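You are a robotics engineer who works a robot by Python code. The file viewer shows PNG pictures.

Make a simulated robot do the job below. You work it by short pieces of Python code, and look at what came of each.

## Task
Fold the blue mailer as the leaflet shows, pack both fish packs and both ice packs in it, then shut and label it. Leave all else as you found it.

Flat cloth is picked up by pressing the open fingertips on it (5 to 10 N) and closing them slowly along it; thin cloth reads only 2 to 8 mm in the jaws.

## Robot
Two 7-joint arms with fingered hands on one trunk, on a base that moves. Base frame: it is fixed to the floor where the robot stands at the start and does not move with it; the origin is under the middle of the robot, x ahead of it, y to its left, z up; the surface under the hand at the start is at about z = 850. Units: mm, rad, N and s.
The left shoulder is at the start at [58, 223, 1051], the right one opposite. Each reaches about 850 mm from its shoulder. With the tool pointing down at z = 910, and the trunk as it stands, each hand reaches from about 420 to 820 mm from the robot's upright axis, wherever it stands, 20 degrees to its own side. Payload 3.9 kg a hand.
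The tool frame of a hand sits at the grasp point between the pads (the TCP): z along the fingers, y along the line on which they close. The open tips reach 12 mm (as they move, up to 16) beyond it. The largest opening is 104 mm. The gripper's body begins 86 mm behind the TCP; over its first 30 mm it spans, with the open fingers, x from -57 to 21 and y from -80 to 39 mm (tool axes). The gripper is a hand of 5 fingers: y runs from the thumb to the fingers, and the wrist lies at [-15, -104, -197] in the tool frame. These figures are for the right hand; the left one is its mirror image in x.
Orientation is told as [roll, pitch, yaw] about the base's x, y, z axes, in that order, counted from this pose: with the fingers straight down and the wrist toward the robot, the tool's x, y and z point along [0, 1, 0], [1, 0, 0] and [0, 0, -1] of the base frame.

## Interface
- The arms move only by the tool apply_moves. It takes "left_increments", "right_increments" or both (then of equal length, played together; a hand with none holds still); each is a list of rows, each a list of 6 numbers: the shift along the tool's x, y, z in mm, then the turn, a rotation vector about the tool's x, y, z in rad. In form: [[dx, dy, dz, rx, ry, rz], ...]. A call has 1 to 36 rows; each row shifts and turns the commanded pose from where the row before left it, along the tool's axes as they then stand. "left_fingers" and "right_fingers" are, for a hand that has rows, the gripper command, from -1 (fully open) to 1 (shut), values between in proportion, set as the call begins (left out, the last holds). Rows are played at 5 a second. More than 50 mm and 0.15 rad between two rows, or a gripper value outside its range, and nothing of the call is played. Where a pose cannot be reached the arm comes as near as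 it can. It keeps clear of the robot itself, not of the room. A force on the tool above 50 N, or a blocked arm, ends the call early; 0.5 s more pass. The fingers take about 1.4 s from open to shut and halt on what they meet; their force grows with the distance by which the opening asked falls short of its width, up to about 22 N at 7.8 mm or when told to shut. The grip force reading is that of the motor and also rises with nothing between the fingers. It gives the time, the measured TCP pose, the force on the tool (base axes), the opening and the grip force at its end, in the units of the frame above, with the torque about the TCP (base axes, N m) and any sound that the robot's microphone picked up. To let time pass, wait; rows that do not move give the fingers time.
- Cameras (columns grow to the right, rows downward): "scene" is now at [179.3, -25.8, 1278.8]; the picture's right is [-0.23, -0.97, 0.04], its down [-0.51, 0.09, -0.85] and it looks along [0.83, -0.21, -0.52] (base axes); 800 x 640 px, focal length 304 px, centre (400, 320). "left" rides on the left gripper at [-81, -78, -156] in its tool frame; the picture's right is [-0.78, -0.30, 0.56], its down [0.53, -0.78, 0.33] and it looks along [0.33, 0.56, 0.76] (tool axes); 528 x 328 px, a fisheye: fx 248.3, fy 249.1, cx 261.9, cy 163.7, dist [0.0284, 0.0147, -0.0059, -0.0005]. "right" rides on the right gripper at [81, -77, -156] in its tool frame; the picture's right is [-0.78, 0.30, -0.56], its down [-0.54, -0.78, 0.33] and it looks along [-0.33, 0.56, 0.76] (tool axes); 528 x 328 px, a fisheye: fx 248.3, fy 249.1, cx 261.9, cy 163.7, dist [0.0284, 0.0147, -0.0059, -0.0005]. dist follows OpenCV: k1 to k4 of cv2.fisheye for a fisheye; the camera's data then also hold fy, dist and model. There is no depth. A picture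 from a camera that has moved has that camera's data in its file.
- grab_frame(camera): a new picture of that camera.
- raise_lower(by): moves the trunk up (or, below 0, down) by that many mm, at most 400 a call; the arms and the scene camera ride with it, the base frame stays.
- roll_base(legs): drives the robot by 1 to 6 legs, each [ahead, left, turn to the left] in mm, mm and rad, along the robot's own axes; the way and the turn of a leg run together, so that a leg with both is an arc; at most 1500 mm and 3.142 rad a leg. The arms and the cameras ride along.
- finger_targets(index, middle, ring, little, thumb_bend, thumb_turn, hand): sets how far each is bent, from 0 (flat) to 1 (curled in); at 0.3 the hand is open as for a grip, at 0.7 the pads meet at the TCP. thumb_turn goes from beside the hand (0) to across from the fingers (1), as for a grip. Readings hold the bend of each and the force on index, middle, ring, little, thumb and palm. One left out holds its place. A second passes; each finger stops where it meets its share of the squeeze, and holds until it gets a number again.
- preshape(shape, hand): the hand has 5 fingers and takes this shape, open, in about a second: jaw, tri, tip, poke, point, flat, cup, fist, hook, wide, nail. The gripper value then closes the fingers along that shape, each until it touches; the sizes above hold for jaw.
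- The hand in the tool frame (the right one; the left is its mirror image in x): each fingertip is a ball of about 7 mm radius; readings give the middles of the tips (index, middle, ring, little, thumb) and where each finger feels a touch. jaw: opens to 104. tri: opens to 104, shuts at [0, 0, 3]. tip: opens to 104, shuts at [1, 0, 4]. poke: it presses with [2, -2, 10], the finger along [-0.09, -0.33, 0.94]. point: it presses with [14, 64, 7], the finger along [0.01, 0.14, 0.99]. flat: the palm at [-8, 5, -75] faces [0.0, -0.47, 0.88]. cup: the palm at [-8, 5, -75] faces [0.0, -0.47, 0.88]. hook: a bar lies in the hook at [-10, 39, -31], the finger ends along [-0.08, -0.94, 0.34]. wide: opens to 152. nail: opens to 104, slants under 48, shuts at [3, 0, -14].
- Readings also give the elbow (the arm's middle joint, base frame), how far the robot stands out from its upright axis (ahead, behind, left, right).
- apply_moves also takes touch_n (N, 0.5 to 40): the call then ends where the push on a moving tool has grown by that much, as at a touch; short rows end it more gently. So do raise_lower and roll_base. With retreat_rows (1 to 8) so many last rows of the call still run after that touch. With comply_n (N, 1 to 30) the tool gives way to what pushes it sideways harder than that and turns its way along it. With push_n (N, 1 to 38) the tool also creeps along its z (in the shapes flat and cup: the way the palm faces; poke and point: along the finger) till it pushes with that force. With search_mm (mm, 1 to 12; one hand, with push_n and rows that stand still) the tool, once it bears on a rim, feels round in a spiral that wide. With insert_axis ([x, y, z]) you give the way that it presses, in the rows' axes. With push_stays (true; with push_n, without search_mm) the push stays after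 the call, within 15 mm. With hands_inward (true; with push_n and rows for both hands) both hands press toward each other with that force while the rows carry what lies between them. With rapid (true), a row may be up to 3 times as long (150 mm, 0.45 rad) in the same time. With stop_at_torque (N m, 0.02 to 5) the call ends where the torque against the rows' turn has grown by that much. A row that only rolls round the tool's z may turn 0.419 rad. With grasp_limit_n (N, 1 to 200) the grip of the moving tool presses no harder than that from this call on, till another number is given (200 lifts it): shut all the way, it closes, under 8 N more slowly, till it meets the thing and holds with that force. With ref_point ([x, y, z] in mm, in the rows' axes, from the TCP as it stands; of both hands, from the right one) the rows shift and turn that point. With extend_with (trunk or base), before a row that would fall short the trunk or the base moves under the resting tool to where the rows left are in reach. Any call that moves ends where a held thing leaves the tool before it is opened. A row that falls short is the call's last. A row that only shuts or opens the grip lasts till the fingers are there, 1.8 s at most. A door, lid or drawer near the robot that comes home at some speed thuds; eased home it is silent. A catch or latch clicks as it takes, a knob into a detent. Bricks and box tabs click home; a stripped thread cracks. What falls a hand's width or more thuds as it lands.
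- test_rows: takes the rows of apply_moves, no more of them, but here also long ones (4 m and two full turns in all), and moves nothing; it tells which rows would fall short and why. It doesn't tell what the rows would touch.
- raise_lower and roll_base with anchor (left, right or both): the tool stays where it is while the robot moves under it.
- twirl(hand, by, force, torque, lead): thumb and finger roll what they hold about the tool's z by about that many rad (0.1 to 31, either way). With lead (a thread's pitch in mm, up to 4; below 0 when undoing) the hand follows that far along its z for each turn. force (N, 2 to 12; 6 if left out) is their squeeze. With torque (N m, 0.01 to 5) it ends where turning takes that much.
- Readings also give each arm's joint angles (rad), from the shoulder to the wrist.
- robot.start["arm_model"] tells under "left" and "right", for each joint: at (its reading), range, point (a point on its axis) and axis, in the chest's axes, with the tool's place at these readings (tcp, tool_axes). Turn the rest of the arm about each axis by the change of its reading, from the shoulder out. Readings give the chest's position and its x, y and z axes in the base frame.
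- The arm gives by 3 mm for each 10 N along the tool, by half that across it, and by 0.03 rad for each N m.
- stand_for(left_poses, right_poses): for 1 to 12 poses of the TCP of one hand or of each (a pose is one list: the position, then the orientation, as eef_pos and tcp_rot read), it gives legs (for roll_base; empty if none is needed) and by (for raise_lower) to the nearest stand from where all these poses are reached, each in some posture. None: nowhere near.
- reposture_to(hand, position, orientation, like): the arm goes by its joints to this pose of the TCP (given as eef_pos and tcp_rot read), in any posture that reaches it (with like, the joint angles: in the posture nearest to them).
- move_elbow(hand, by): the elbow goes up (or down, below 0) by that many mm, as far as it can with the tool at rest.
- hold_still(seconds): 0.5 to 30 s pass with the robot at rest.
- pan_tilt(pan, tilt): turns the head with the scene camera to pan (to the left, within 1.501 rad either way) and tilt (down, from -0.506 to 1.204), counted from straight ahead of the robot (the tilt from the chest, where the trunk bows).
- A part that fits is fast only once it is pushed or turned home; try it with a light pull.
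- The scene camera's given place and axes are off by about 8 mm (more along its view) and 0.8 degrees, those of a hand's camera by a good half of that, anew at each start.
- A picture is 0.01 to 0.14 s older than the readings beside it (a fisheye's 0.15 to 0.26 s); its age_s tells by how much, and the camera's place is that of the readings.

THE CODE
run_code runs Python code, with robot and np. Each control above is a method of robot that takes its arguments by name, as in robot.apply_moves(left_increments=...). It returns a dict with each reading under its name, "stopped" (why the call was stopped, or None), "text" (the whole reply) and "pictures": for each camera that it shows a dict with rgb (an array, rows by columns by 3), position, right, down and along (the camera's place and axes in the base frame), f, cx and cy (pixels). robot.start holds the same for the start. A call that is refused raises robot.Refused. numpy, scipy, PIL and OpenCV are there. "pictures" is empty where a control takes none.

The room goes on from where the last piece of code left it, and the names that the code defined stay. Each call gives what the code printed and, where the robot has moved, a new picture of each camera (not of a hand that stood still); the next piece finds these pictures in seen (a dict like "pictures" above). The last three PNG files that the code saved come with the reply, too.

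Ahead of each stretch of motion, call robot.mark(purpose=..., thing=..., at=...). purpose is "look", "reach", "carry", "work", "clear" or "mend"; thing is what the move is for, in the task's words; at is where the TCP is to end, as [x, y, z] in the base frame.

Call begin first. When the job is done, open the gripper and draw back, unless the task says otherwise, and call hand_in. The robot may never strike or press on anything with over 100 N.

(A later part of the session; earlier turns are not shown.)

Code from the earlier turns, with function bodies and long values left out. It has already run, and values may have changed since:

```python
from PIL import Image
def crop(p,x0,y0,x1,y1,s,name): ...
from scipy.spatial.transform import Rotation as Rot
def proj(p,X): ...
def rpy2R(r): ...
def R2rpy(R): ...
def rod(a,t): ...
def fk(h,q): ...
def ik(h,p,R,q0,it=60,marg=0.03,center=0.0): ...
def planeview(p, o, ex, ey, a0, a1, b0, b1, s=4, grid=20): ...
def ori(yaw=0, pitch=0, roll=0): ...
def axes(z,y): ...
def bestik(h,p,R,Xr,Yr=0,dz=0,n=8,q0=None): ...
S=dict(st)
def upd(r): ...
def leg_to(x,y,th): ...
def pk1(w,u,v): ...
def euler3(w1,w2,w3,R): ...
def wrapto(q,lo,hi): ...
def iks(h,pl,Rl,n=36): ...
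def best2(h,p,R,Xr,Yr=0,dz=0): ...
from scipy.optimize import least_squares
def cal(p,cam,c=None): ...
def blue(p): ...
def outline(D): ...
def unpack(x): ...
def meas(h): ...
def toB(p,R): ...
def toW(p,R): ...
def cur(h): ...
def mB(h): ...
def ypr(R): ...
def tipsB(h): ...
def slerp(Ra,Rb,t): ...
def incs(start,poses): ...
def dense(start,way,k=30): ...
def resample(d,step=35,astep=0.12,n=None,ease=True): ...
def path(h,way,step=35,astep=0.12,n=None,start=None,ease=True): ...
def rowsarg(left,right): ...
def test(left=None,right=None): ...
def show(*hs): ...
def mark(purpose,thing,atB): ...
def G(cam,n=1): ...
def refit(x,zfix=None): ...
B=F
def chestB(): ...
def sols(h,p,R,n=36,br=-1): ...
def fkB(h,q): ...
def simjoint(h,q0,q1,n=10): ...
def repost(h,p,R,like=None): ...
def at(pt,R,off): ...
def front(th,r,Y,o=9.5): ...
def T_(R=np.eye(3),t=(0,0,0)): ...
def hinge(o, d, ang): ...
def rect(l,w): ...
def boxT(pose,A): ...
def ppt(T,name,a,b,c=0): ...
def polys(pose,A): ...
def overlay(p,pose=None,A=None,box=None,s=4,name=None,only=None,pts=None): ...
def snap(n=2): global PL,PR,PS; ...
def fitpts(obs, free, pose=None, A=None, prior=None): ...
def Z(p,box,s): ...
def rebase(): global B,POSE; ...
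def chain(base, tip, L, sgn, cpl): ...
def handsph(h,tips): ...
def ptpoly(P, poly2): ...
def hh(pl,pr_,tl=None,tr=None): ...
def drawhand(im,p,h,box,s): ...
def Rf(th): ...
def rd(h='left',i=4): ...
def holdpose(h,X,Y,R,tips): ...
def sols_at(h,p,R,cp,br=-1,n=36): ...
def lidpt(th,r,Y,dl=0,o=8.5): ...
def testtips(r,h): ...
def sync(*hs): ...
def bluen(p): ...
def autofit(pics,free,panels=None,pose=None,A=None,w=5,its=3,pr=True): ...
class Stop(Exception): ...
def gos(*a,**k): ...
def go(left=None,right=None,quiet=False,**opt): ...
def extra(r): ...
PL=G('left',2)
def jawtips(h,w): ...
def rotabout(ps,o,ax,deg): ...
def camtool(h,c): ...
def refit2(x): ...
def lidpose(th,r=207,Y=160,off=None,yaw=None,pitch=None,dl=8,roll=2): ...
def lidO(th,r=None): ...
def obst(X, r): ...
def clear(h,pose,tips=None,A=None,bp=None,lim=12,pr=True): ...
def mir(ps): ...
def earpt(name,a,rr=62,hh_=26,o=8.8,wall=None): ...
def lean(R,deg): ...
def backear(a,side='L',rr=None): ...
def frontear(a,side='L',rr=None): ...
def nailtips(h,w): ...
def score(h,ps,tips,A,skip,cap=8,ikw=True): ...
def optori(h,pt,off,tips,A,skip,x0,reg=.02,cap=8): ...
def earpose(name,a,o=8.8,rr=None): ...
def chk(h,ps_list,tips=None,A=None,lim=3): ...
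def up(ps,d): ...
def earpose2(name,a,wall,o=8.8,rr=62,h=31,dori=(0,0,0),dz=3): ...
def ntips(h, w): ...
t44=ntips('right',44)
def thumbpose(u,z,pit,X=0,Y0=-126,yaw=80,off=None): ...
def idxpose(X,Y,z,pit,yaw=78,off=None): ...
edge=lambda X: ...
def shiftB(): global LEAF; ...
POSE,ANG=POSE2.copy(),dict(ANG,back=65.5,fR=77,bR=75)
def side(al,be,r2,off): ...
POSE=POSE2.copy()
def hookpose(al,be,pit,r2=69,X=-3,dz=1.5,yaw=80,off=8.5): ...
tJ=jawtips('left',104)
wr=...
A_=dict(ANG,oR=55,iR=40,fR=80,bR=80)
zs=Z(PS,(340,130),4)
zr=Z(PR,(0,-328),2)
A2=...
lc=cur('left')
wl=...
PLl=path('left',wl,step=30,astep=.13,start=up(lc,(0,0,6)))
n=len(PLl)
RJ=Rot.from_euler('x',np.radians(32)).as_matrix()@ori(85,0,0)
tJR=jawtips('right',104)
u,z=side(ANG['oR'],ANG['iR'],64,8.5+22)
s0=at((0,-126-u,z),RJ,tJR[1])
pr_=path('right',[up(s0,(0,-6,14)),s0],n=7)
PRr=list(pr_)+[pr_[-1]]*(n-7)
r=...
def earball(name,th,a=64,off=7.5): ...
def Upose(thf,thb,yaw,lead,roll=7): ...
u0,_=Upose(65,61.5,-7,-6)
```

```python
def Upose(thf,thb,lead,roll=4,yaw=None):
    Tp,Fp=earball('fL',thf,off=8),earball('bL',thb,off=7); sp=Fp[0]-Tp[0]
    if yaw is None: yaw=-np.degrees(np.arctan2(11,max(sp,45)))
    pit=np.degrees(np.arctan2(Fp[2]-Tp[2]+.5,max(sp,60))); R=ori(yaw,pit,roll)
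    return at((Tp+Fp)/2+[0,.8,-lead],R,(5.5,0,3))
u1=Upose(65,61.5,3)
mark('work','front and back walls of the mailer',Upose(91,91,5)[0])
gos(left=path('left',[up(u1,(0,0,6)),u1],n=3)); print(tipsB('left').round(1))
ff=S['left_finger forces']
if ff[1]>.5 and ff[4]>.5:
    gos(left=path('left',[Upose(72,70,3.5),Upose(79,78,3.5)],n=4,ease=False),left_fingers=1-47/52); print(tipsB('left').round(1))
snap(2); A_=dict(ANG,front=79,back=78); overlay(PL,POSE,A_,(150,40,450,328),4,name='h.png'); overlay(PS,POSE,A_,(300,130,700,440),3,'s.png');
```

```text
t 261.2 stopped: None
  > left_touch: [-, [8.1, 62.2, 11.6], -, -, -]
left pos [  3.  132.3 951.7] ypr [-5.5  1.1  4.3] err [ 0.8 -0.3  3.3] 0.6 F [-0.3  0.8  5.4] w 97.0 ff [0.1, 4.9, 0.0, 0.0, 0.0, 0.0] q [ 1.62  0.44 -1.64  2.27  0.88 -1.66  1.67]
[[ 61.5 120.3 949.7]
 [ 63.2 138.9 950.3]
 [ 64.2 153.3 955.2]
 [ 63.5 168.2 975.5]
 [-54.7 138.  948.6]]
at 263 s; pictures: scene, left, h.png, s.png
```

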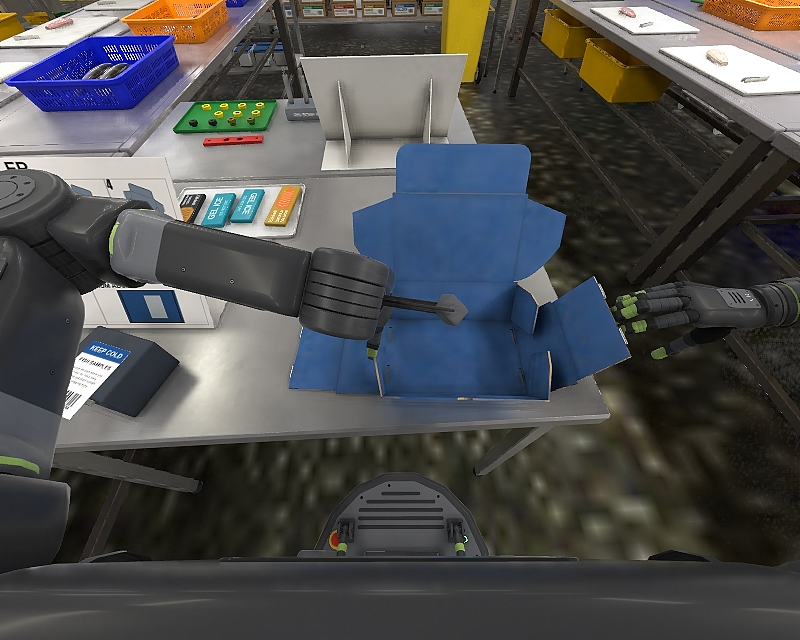

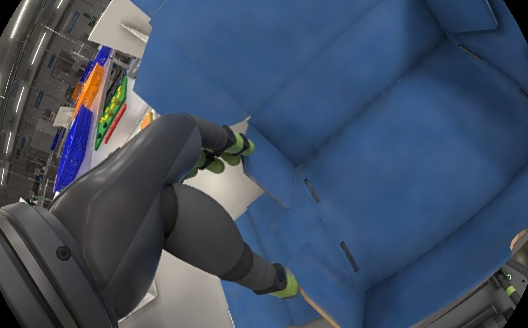

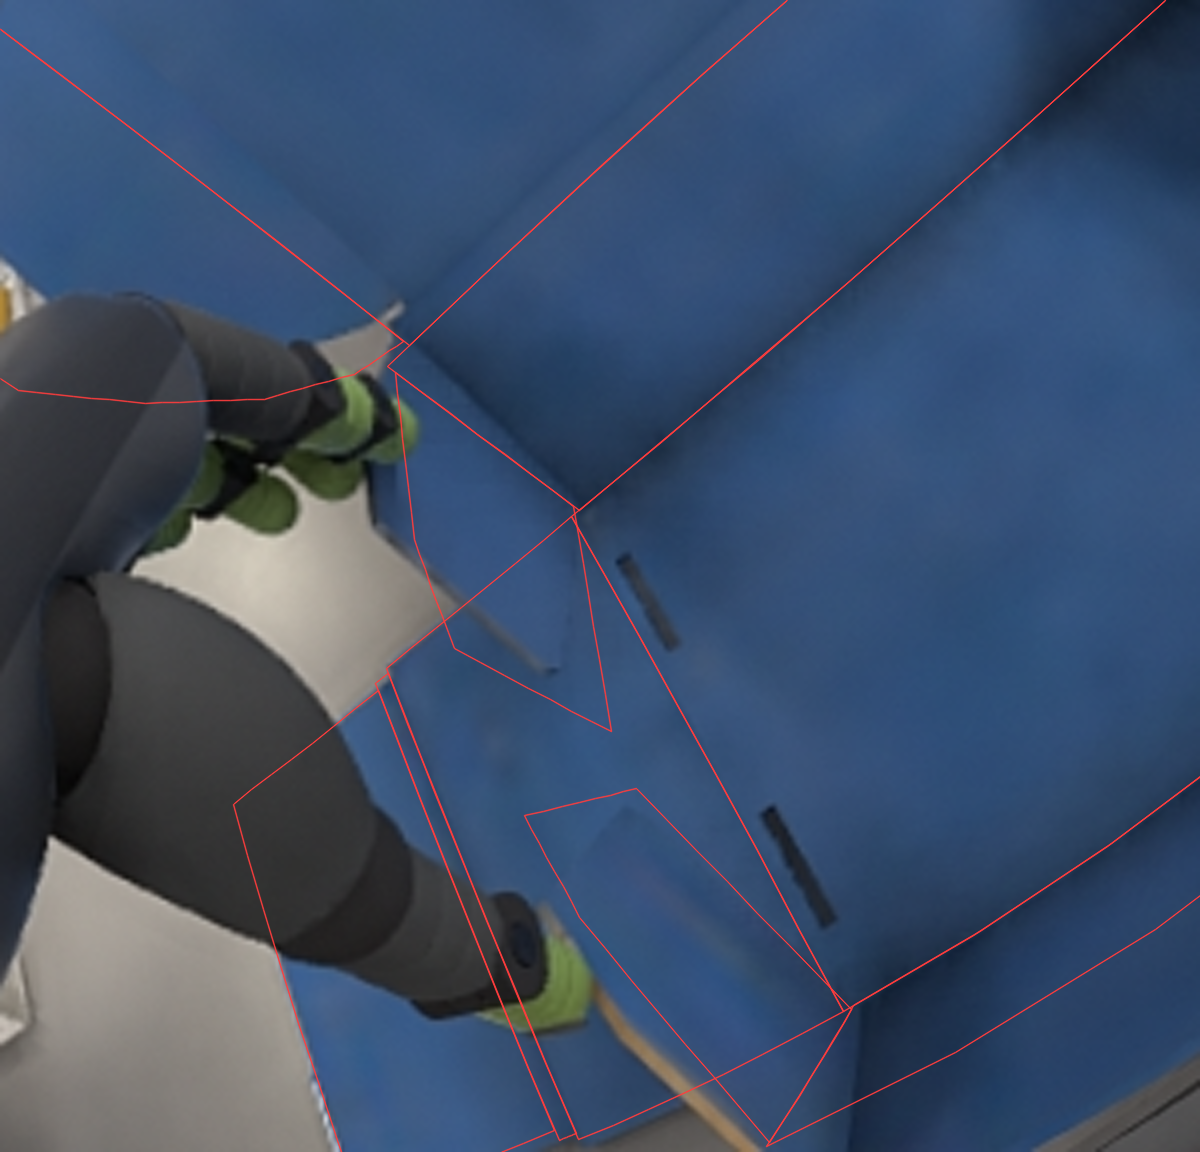

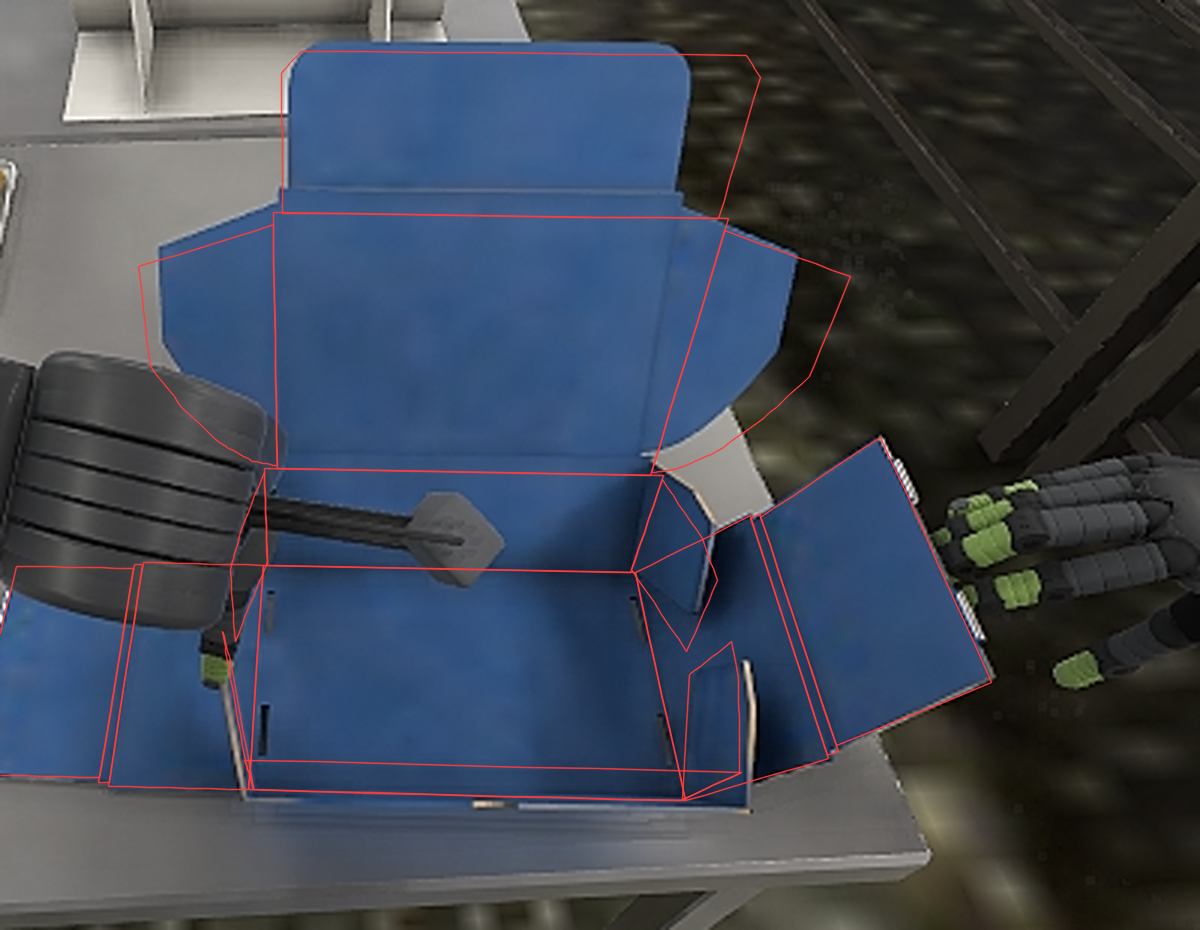

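```python
def Up2(thf,thb,lead):
    ps=Upose(thf,thb,lead); return rotabout(up(ps,(0,-.8,0)),ps[0],(0,1,0),-1.2)
gos(left=path('left',[Up2(65,61.5,4.2)],n=2))
ff=S['left_finger forces']
if ff[1]+ff[0]>.5 and ff[4]>.3:
    gos(left=path('left',[Up2(72,70,4.5),Up2(79,78,4)],n=4,ease=False),left_fingers=1-47/52); print(tipsB('left').round(1))
snap(2); A_=dict(ANG,front=79,back=78); overlay(PL,POSE,A_,(150,40,450,328),4,name='h.png'); overlay(PS,POSE,A_,(300,130,700,440),3,'s.png');
```

```text
t 265.5 stopped: None
  > left_touch: [-, [6.7, 61.9, 10.1], -, -, [-1.7, -60.0, 8.2]]
left pos [  2.4 131.  950.9] ypr [-5.7  2.3  4.4] err [ 0.1 -0.9  3.7] 0.6 F [-0.5  2.   7.2] w 97.0 ff [0.0, 5.0, 0.0, 0.0, 1.2, 0.1] q [ 1.62  0.44 -1.65  2.28  0.85 -1.68  1.68]
t 267.6 stopped: stopped in row 4 (left hand): the held thing left the tool; the commanded pose is now the measured one
  > left_touch: [-, [7.1, 26.8, 11.2], -, -, -]
left pos [ -1.4 131.4 938.7] ypr [-10.1   1.5   4.2] err [-1.  -0.5  0.6] 0.0 F [-1.   0.3  3.2] w 46.4 ff [0.0, 3.1, 0.0, 0.0, 0.1, 0.1] q [ 1.6   0.47 -1.67  2.3   0.82 -1.61  1.62]
Traceback (most recent call last):
  File "code92", line 6, in <module>
    gos(left=path('left',[Up2(72,70,4.5),Up2(79,78,4)],n=4,ease=False),left_fingers=1-47/52); print(tipsB('left').round(1))
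    ~~~^^^^^^^^^^^^^^^^^^^^^^^^^^^^^^^^^^^^^^^^^^^^^^^^^^^^^^^^^^^^^^^^^^^^^^^^^^^^^^^^^^^^^
  File "code36", line 6, in gos
    if r['stopped']: raise Stop(r['stopped'])
                     ^^^^^^^^^^^^^^^^^^^^^^^^
Stop: stopped in row 4 (left hand): the held thing left the tool; the commanded pose is now the measured one
at 268 s; pictures: scene, left
```

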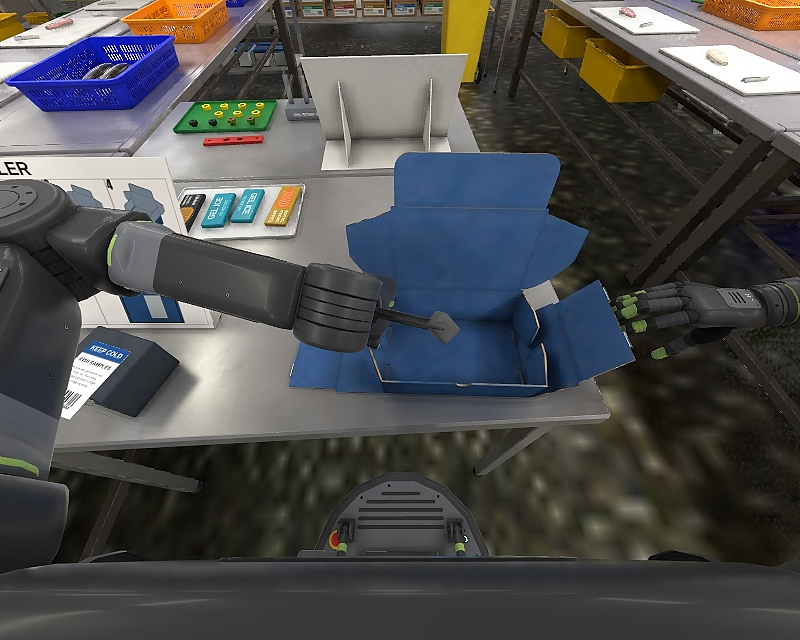

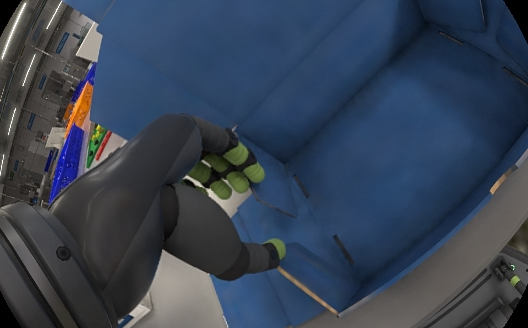

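```python
snap(2); print(tipsB('left').round(1))
zl=lambda u,v,*r:(PL,u,v,*r); zs=lambda u,v,*r:(PS,u,v,*r)
A_=dict(ANG,front=81,back=78,fL=72)
P_,A_=autofit([PS,PL,PR],['x','y','yaw','back','lid','oR','iR'],panels=['iL','oL','lid','tuck','dL','dR','iR','oR'],A=A_,w=6)
overlay(PL,P_,A_,(150,100,420,328),5,name='h.png'); overlay(PS,P_,A_,(320,260,660,420),4.5,'s.png'); crop(PL,220,150,350,328,7,'c.png');
```

```text
[[ 28.6 120.2 934.9]
 [ 29.5 137.  936.6]
 [ 34.6 152.  941.5]
 [ 37.7 165.9 955. ]
 [-32.5 137.  934.1]]
autofit 98 med 0.47 {'x': 1.3, 'y': -1.2, 'yaw': -0.4, 'back': 84.2, 'lid': -3.7, 'oR': 45.9, 'iR': 14.3}
at 271 s; pictures: h.png, s.png, c.png
```

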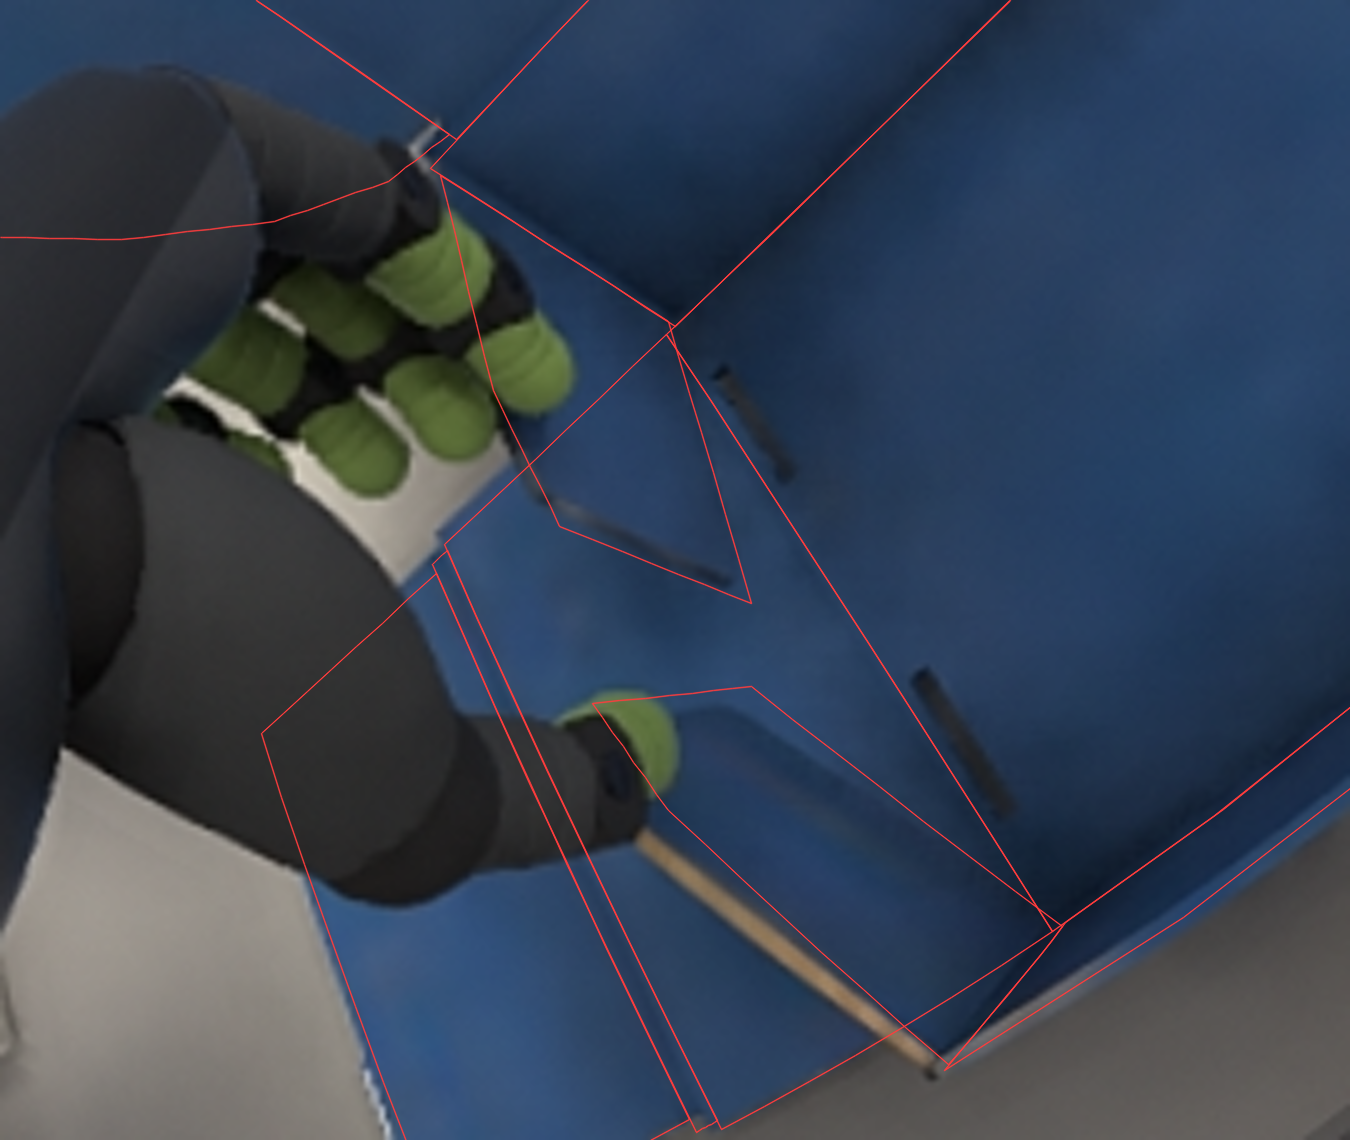

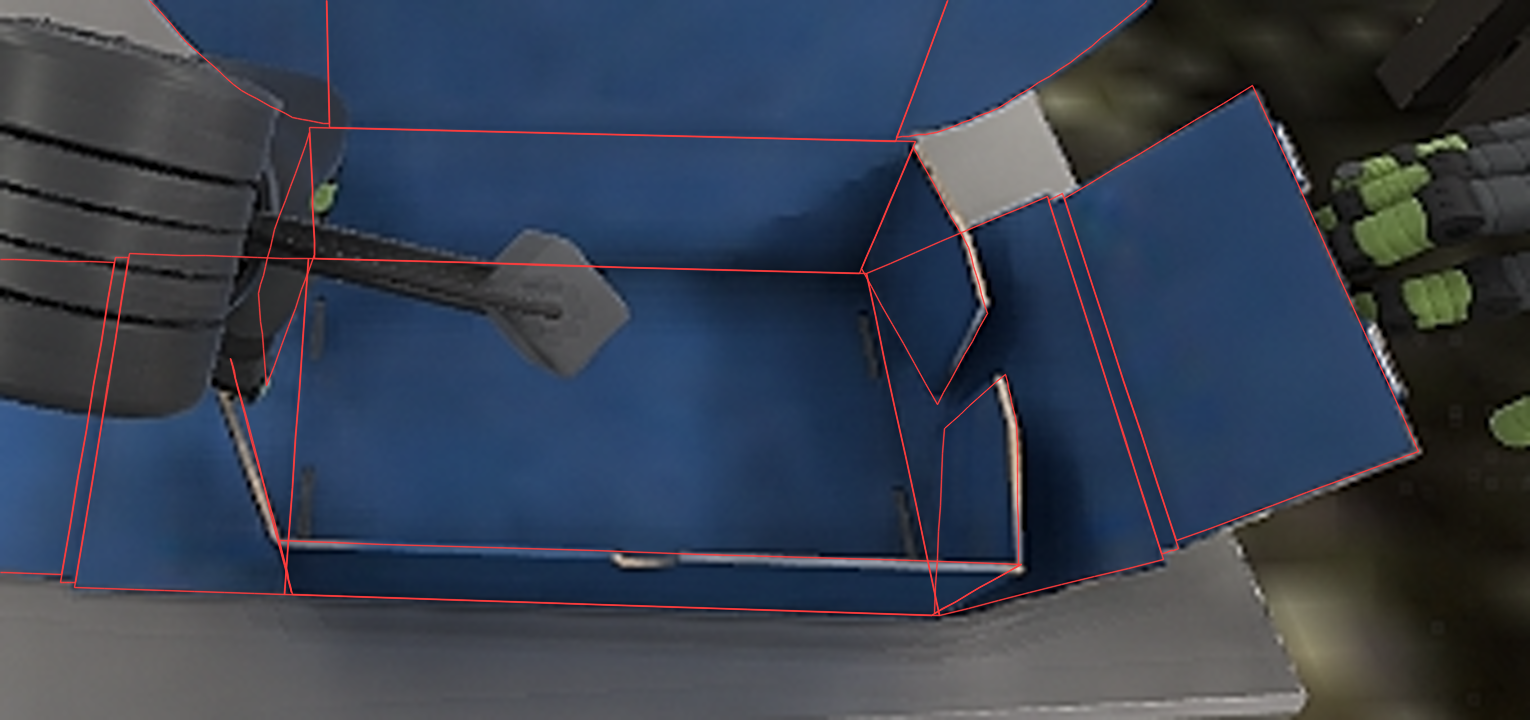

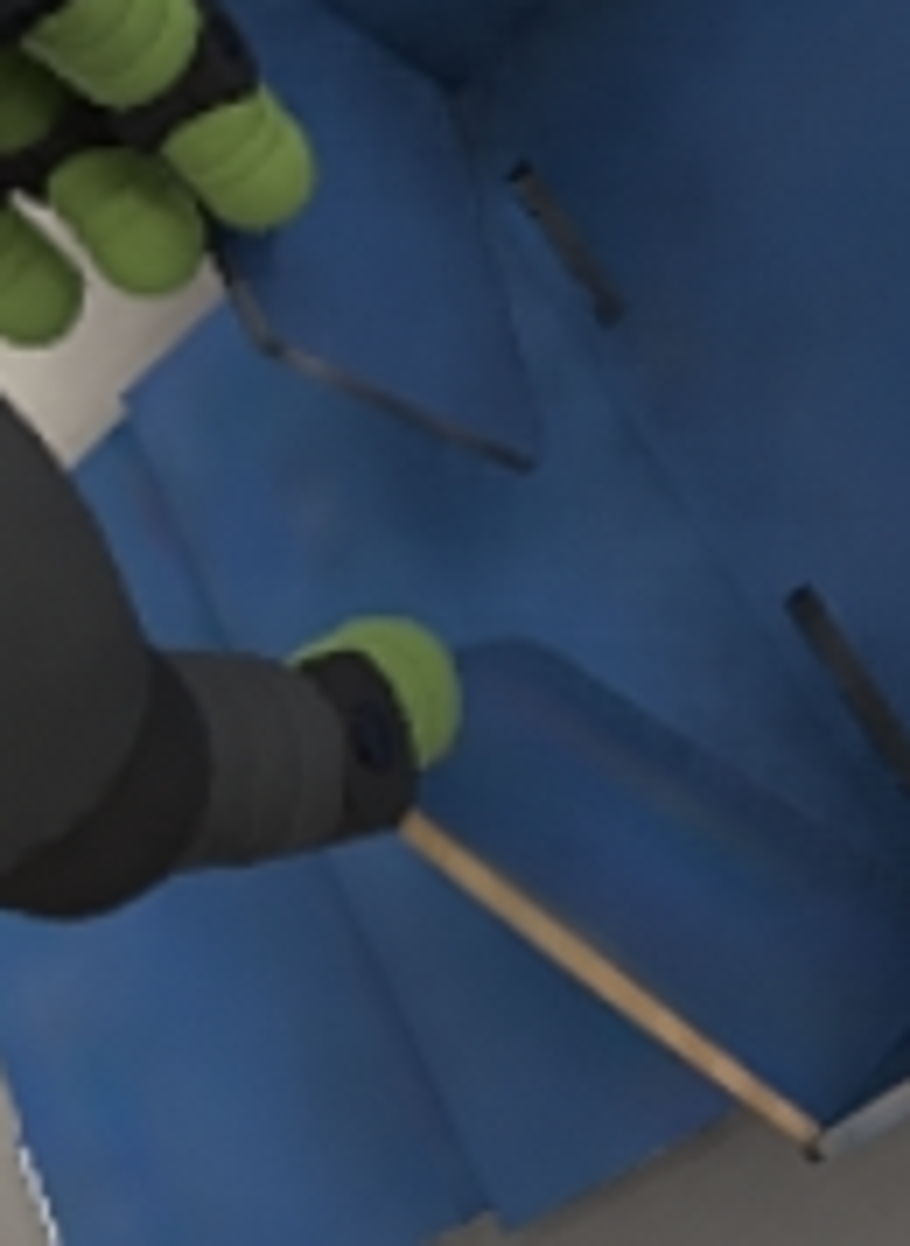

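```python
zl=Z(PL,(220,150),7); zs=Z(PS,(320,260),4.5)
P_=POSE.copy(); P_[:2]=[0.5,-0.6]; P_[3]=-.2
_,A2=fitpts([zl(815,1150,'front',81,-123),zs(279,543,'front',81,-123),zs(1019,569,'front',81,123),zl(272,347,'bL',76,-64),zl(528,466,'bL',76,-4),zl(455,85,'back',0,123),zs(912,143,'back',82,-123)],['front','back','bL'],pose=P_,A=dict(A_,front=80,back=82))
def res(v):
    T,_=boxT(P_,dict(A2,fL=v[0])); return np.r_[proj(PL,B.w(ppt(T,'fL',v[1],79-v[1]*4/52)))-np.array(zl(410,822)[1:]),proj(PS,B.w(ppt(T,'fL',v[2],79-v[2]*4/52)))-np.array(zs(224,398)[1:])]
s=least_squares(res,[68,45,50]); print(s.x,s.fun.round(1))
POSE=P_; ANG.update(front=A2['front'],back=A2['back'],bL=A2['bL'],fL=s.x[0],oR=46,iR=14.3,lid=-2)
T,_=boxT(POSE,ANG); print([ppt(T,'fL',a,np.interp(a,[0,52,76],[79,75,64])).round(1) for a in (40,52,64,76)],[ppt(T,'bL',a,-np.interp(a,[0,52,76],[79,75,64])).round(1) for a in (52,64,76)]); print(np.round(S['left_fingertips'],1))
```

```text
{'front': 82.0, 'back': 79.7, 'bL': 79.5} res [2.  0.6 1.8 1.5 3.3 4.3 2.5]
[66.02 53.4  57.72] [ 0.1 -0.1 -0.3  0.1]
[array([-53.4, 138.8, 931.5]), array([-42.4, 143.7, 932.1]), array([-30.8, 148.5, 928.2]), array([-19.1, 153.4, 924.3])] [array([ 44.1, 131.7, 934.1]), array([ 31.5, 134. , 930.8]), array([ 18.9, 136.2, 927.5])]
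[[ -6.1  31.4   4.2]
 [ 10.7  29.4   3.7]
 [ 26.7  31.9   0. ]
 [ 41.9  32.9 -12.4]
 [ -0.2 -31.7   3.7]]
at 271 s; pictures: none, as the robot has not moved
```

```python
tl=np.array(S['left_fingertips'])
a1=at((25,136.8,932),ori(-11,-9,1),tl[1]); a2=at((20,136.5,928.5),ori(-18,-12,-2),tl[1]); a3=at((20,136.5,928),ori(-18,-6.5,-3),tl[1])
for a in (a1,a2,a3): print((tl@a[1].T+a[0])[[0,1,4]].round(1).tolist(),round(sols('left',*a)[0][0],2))
mark('mend','front wall of the mailer, by its left ear',a3[0])
gos(left=path('left',[a1,a2,a3],n=6)); print(tipsB('left').round(1))
snap(1); crop(PL,200,120,360,328,6,'c.png');
```

```text
[[23.6, 120.0, 930.9], [25.0, 136.8, 932.0], [-36.3, 137.6, 941.4]] 0.32
[[16.7, 119.9, 928.2], [20.0, 136.5, 928.5], [-40.1, 144.6, 941.6]] 0.33
[[16.7, 119.9, 928.2], [20.0, 136.5, 928.0], [-41.0, 144.9, 935.5]] 0.25
t 272.0 stopped: stopped in row 2 (left hand): the held thing left the tool; the commanded pose is now the measured one
  > left_touch: [-, [7.3, 31.0, 12.0], -, -, -]
left pos [ -2.  131.  940.4] ypr [-10.1   1.7   4.4] err [-0.9 -0.5  1.2] 0.0 F [-0.4  0.7  2.4] w 48.0 ff [0.0, 1.9, 0.0, 0.0, 0.0, 0.0] q [ 1.6   0.47 -1.67  2.3   0.82 -1.61  1.62]
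Traceback (most recent call last):
  File "code95", line 5, in <module>
    gos(left=path('left',[a1,a2,a3],n=6)); print(tipsB('left').round(1))
    ~~~^^^^^^^^^^^^^^^^^^^^^^^^^^^^^^^^^^
  File "code36", line 6, in gos
    if r['stopped']: raise Stop(r['stopped'])
                     ^^^^^^^^^^^^^^^^^^^^^^^^
Stop: stopped in row 2 (left hand): the held thing left the tool; the commanded pose is now the measured one
at 272 s; pictures: scene
```

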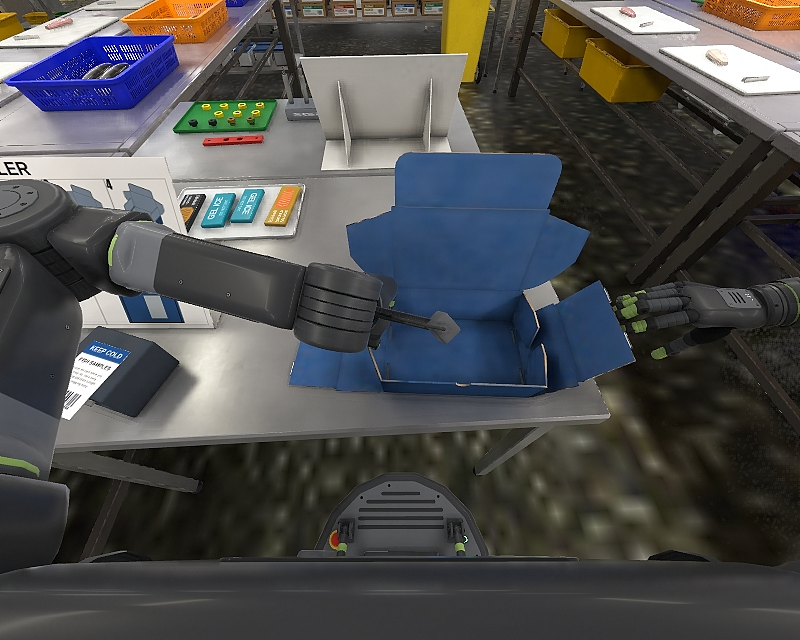

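```python
tl=np.array(S['left_fingertips']); tl[:4,1]+=2.5; tl[4,1]-=2.5
a1=at((26,136.8,932.5),ori(-11,-8,1),tl[1]); a2=at((20,136.5,928.5),ori(-16,-11,-2),tl[1]); a3=at((20,136.5,928),ori(-15.5,-6.5,-3),tl[1])
for a in (a1,a2,a3): print((tl@a[1].T+a[0])[[0,1,4]].round(1).tolist())
go(left=path('left',[a1,a2,a3],n=6),left_fingers=1-53.5/52); print(tipsB('left').round(1))
snap(1); crop(PL,200,120,360,328,6,'c.png');
```

```text
[[21.8, 120.3, 932.9], [26.0, 136.8, 932.5], [-43.2, 138.9, 943.0]]
[[14.6, 120.4, 929.9], [20.0, 136.5, 928.5], [-48.0, 144.5, 943.1]]
[[14.7, 120.4, 929.6], [20.0, 136.5, 928.0], [-48.9, 144.2, 937.5]]
t 276.0 stopped: None
  > left_touch: [-, [10.1, 35.7, 10.9], -, -, [-1.9, -38.2, 11.3]]
left pos [-15.2 135.2 939.6] ypr [-15.6  -6.8  -3.3] err [ 0.5 -0.2  2.3] 0.5 F [0.7 1.2 4.8] w 52.6 ff [0.1, 0.8, 0.0, 0.0, 3.9, 0.0] q [ 1.56  0.59 -1.58  2.28  1.   -1.43  1.44]
[[ 14.7 121.1 931.6]
 [ 19.3 136.8 930.4]
 [ 24.2 151.6 933.8]
 [ 31.3 167.4 944.5]
 [-48.9 145.3 941.6]]
at 277 s; pictures: scene, left, c.png
```

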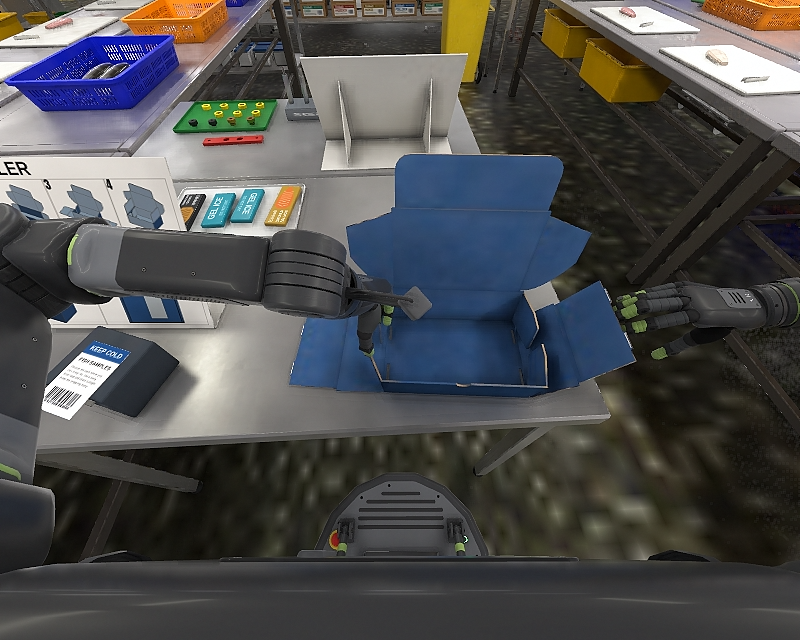

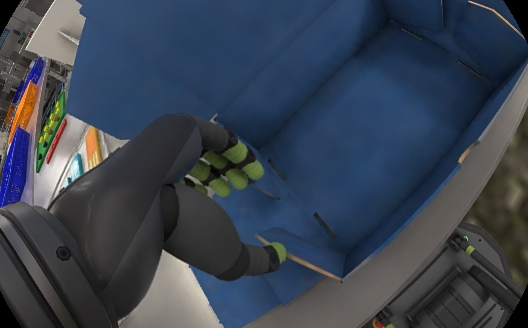

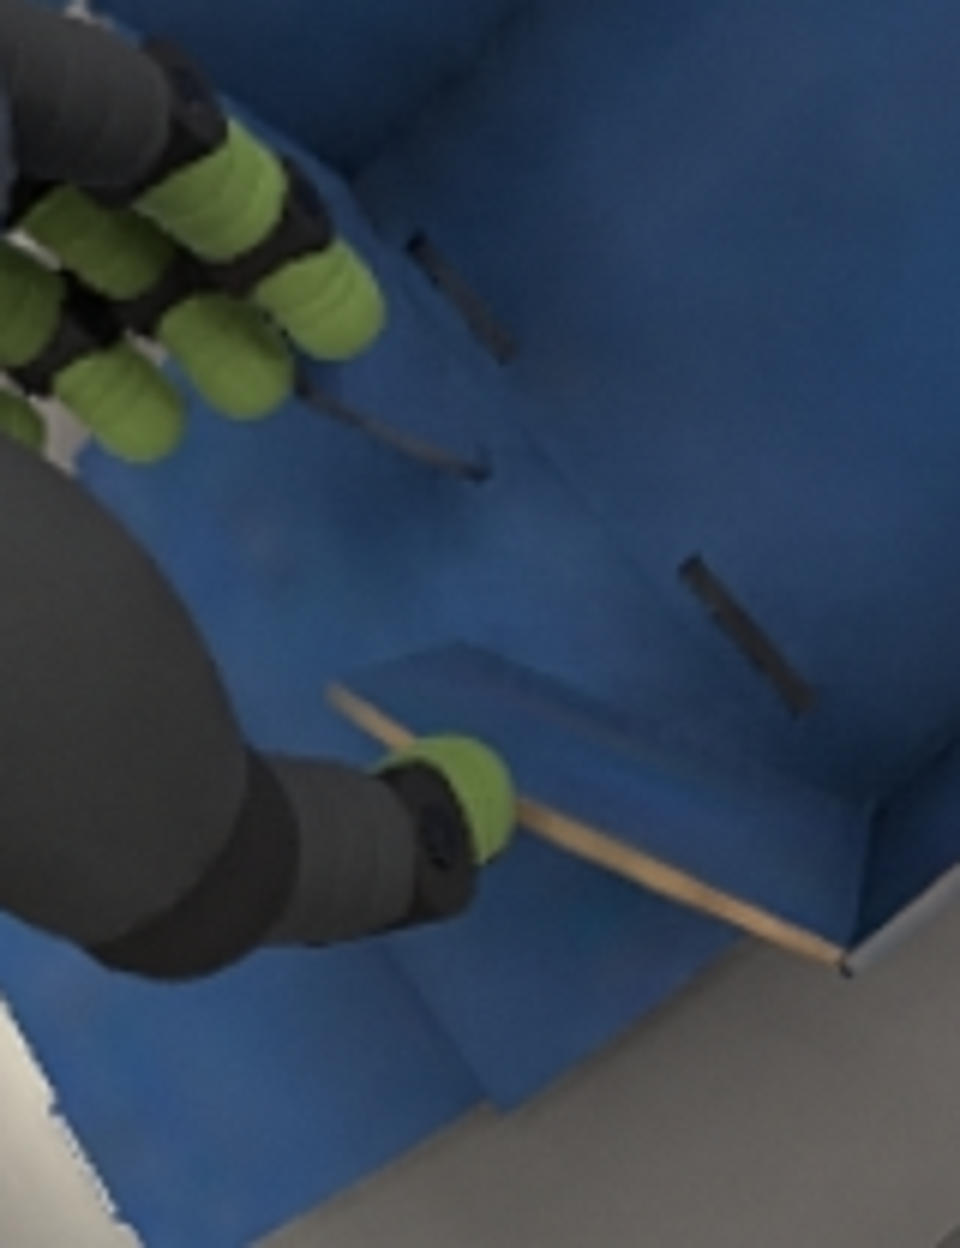

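```python
snap(2); zl=Z(PL,(200,120),6)
_,A2=fitpts([zl(847,970,'front',81,-123),zl(332,688,'fL',76,64),zl(462,642,'fL',76,4),zl(300,388,'bL',76,-64),zl(485,473,'bL',76,-4)],['front','back','bL','fL'],A=dict(ANG,back=85))
_,A3=autofit([PS,PL,PR],['back','lid'],panels=['lid','tuck','dL','dR'],A=dict(A2,back=85),w=6)
overlay(PL,POSE,A2,(200,100,400,328),5,name='h.png');
```

```text
{'front': 81.3, 'back': 81.6, 'bL': 81.7, 'fL': 64.6} res [1.3 0.6 1.9 0.7 2.4]
autofit 47 med 0.74 {'back': 83.5, 'lid': -0.8}
at 280 s; pictures: h.png
```

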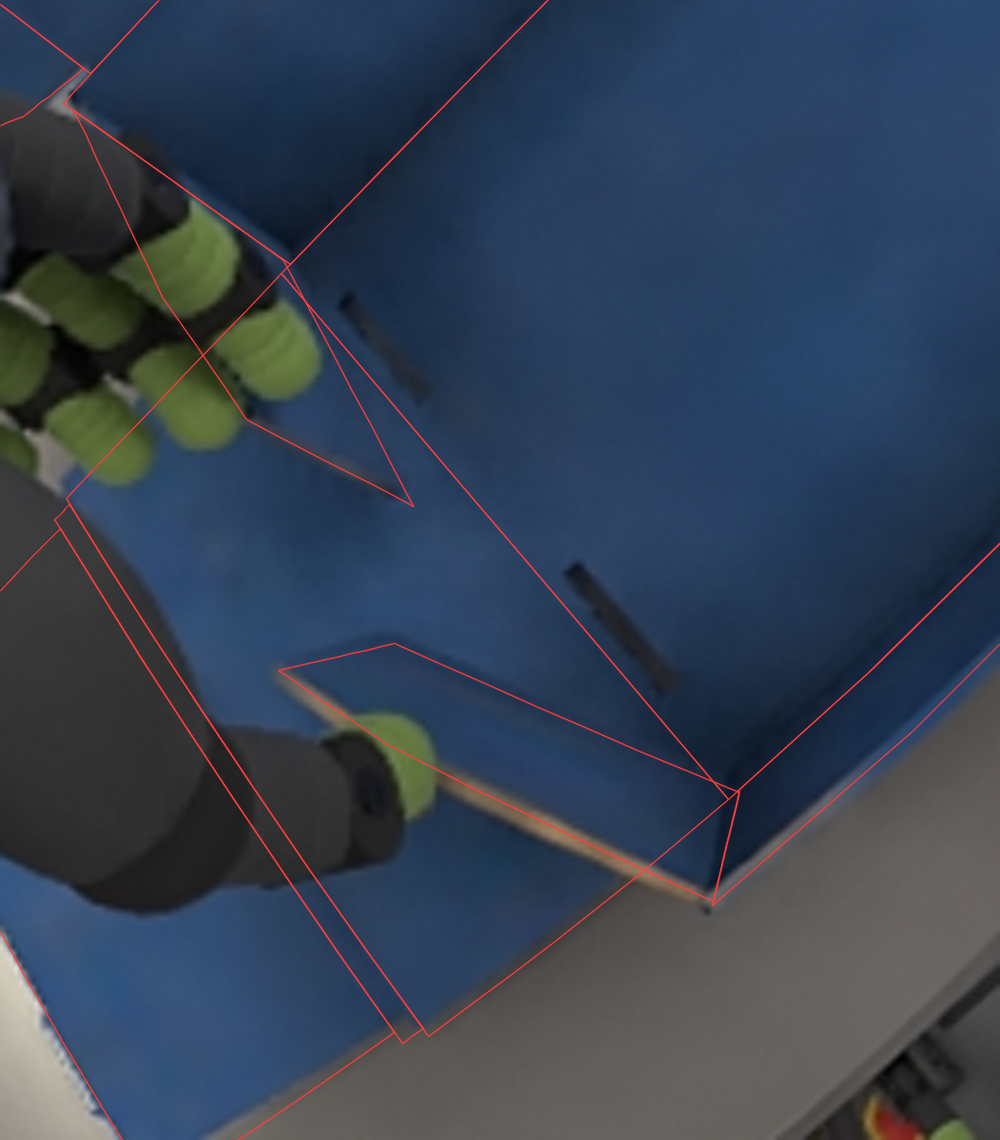

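```python
ANG.update(front=81.3,back=83,bL=81.7,fL=64.6,lid=-1)
tl=np.array(S['left_fingertips']); print(tl.round(1)); tl2=tl.copy(); tl2[:4,1]-=8.5; tl2[4,1]+=8.5
a4=at((16.5,135.5,922.5),ori(-22,-8.5,-3),tl2[1]); print((tl2@a4[1].T+a4[0])[[0,1,4]].round(1).tolist())
mark('work','front and back walls of the mailer',a4[0])
go(left=path('left',[a4],n=3,ease=False),left_fingers=1-35.5/52); print(tipsB('left').round(1))
snap(2); A_=dict(ANG,front=90,back=90); overlay(PL,POSE,A_,(180,80,420,328),4,name='h.png'); overlay(PS,POSE,A_,(300,130,700,440),3,'s.png');
```

```text
[[ -5.3  33.3   4.4]
 [ 11.1  33.6   4.6]
 [ 26.4  34.    0.2]
 [ 42.9  35.3 -11.7]
 [  0.8 -35.2   2.2]]
[[10.2, 120.4, 923.6], [16.5, 135.5, 922.5], [-34.4, 145.1, 933.1]]
t 281.2 stopped: None
  > left_touch: [-, [12.3, 38.7, 0.7], -, -, -]
left pos [ -9.8 133.9 932.4] ypr [-22.   -8.5  -3.4] err [ 0.1 -0.5  1.1] 0.4 F [ 0.3 -0.6  2.1] w 28.9 ff [0.0, 2.0, 0.0, 0.0, 0.1, 0.1] q [ 1.56  0.61 -1.59  2.23  1.04 -1.34  1.29]
[[  2.  123.6 928.1]
 [ 11.8 135.9 927.5]
 [ 24.5 148.9 926.7]
 [ 31.8 164.3 937.7]
 [-19.9 135.2 933.9]]
at 283 s; pictures: scene, left, h.png, s.png
```

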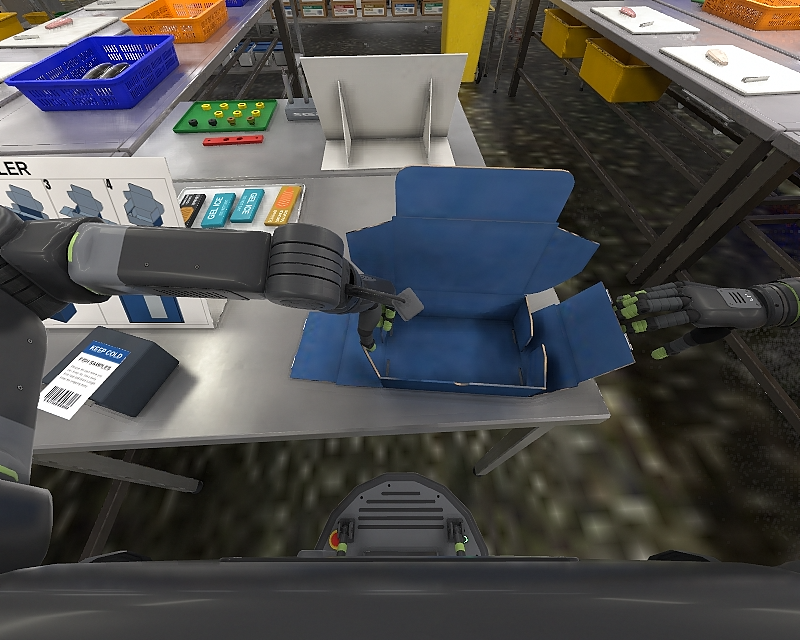

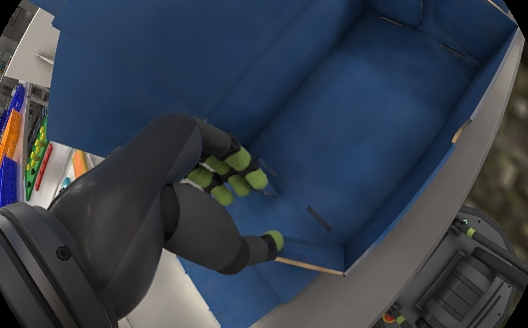

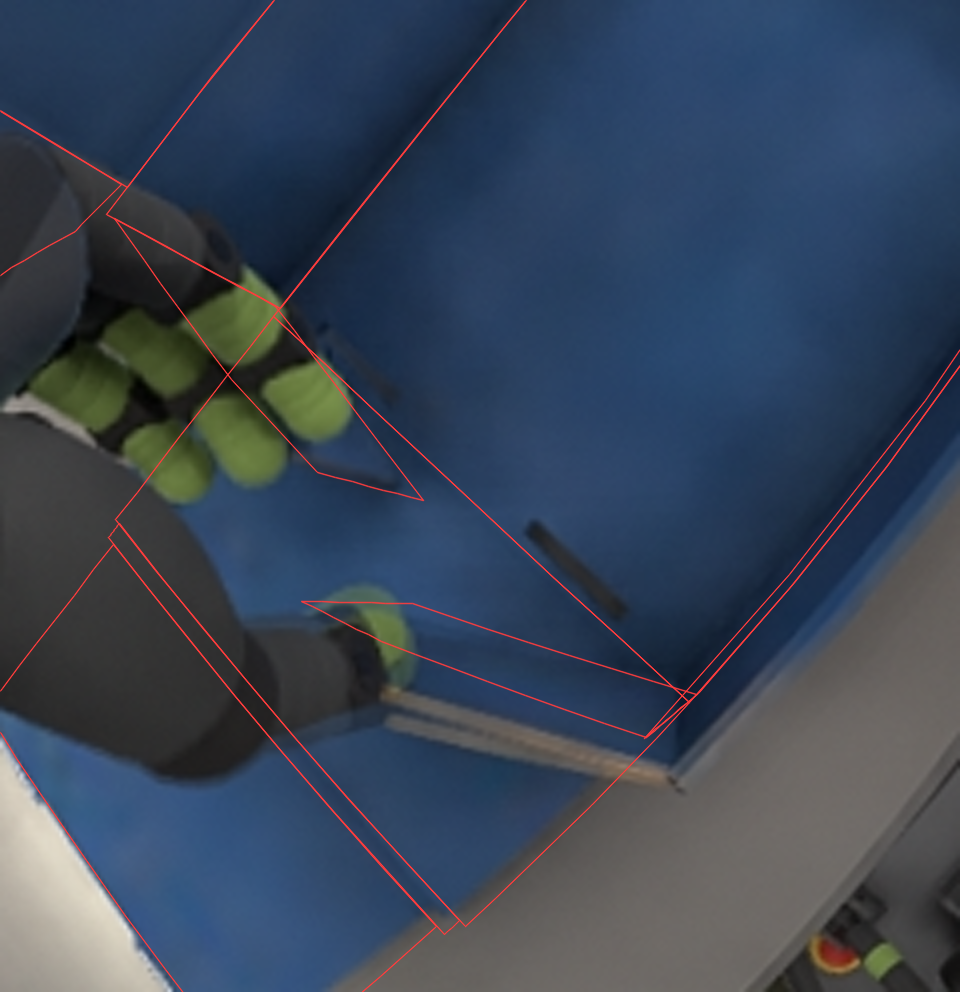

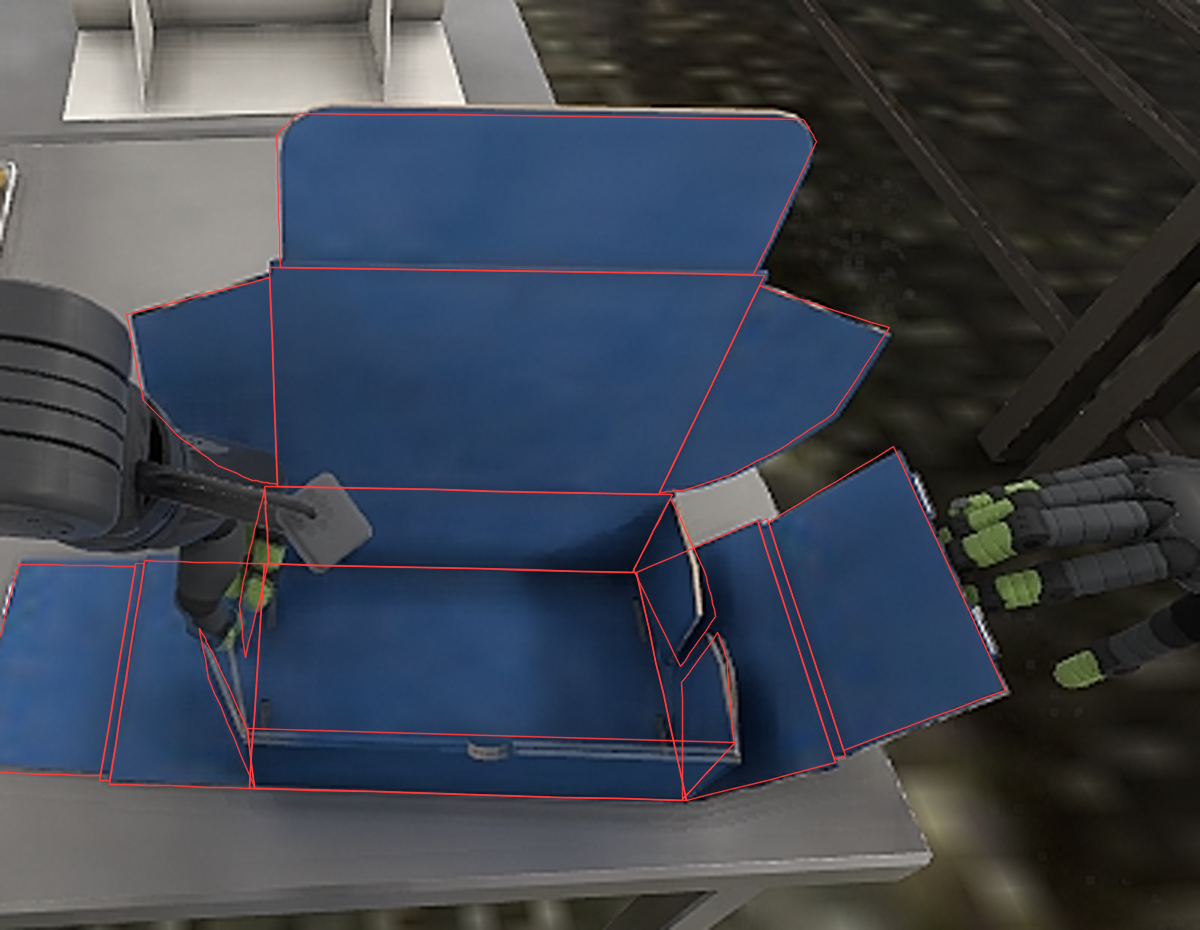

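```python
snap(2); r=robot.test_rows(left_increments=[[0]*6]); print(np.round(S['left_fingertips'],1)); p,R=mB('left'); print(R@np.array([12.3,38.7,0.7])+p)
P_,A3=autofit([PS,PL,PR],['x','y','yaw','back','lid','oR','iR'],panels=['iL','oL','lid','tuck','dL','dR','iR','oR'],A=dict(ANG,back=88,front=82),w=6)
overlay(PL,P_,A3,(180,80,420,328),4,name='h.png'); overlay(PS,P_,A3,(320,260,660,420),4.5,'s.png');
```

```text
[[ -5.   15.3   2.3]
 [ 10.   19.8   1.4]
 [ 26.8  26.7   0.2]
 [ 43.1  26.1 -11.8]
 [ -2.6 -10.    0.1]]
[ 30.07 131.02 925.25]
autofit 94 med 0.38 {'x': 6.5, 'y': -1.2, 'yaw': -2.4, 'back': 91.2, 'lid': -3.0, 'oR': 45.5, 'iR': 14.3}
at 286 s; pictures: scene, h.png, s.png
```

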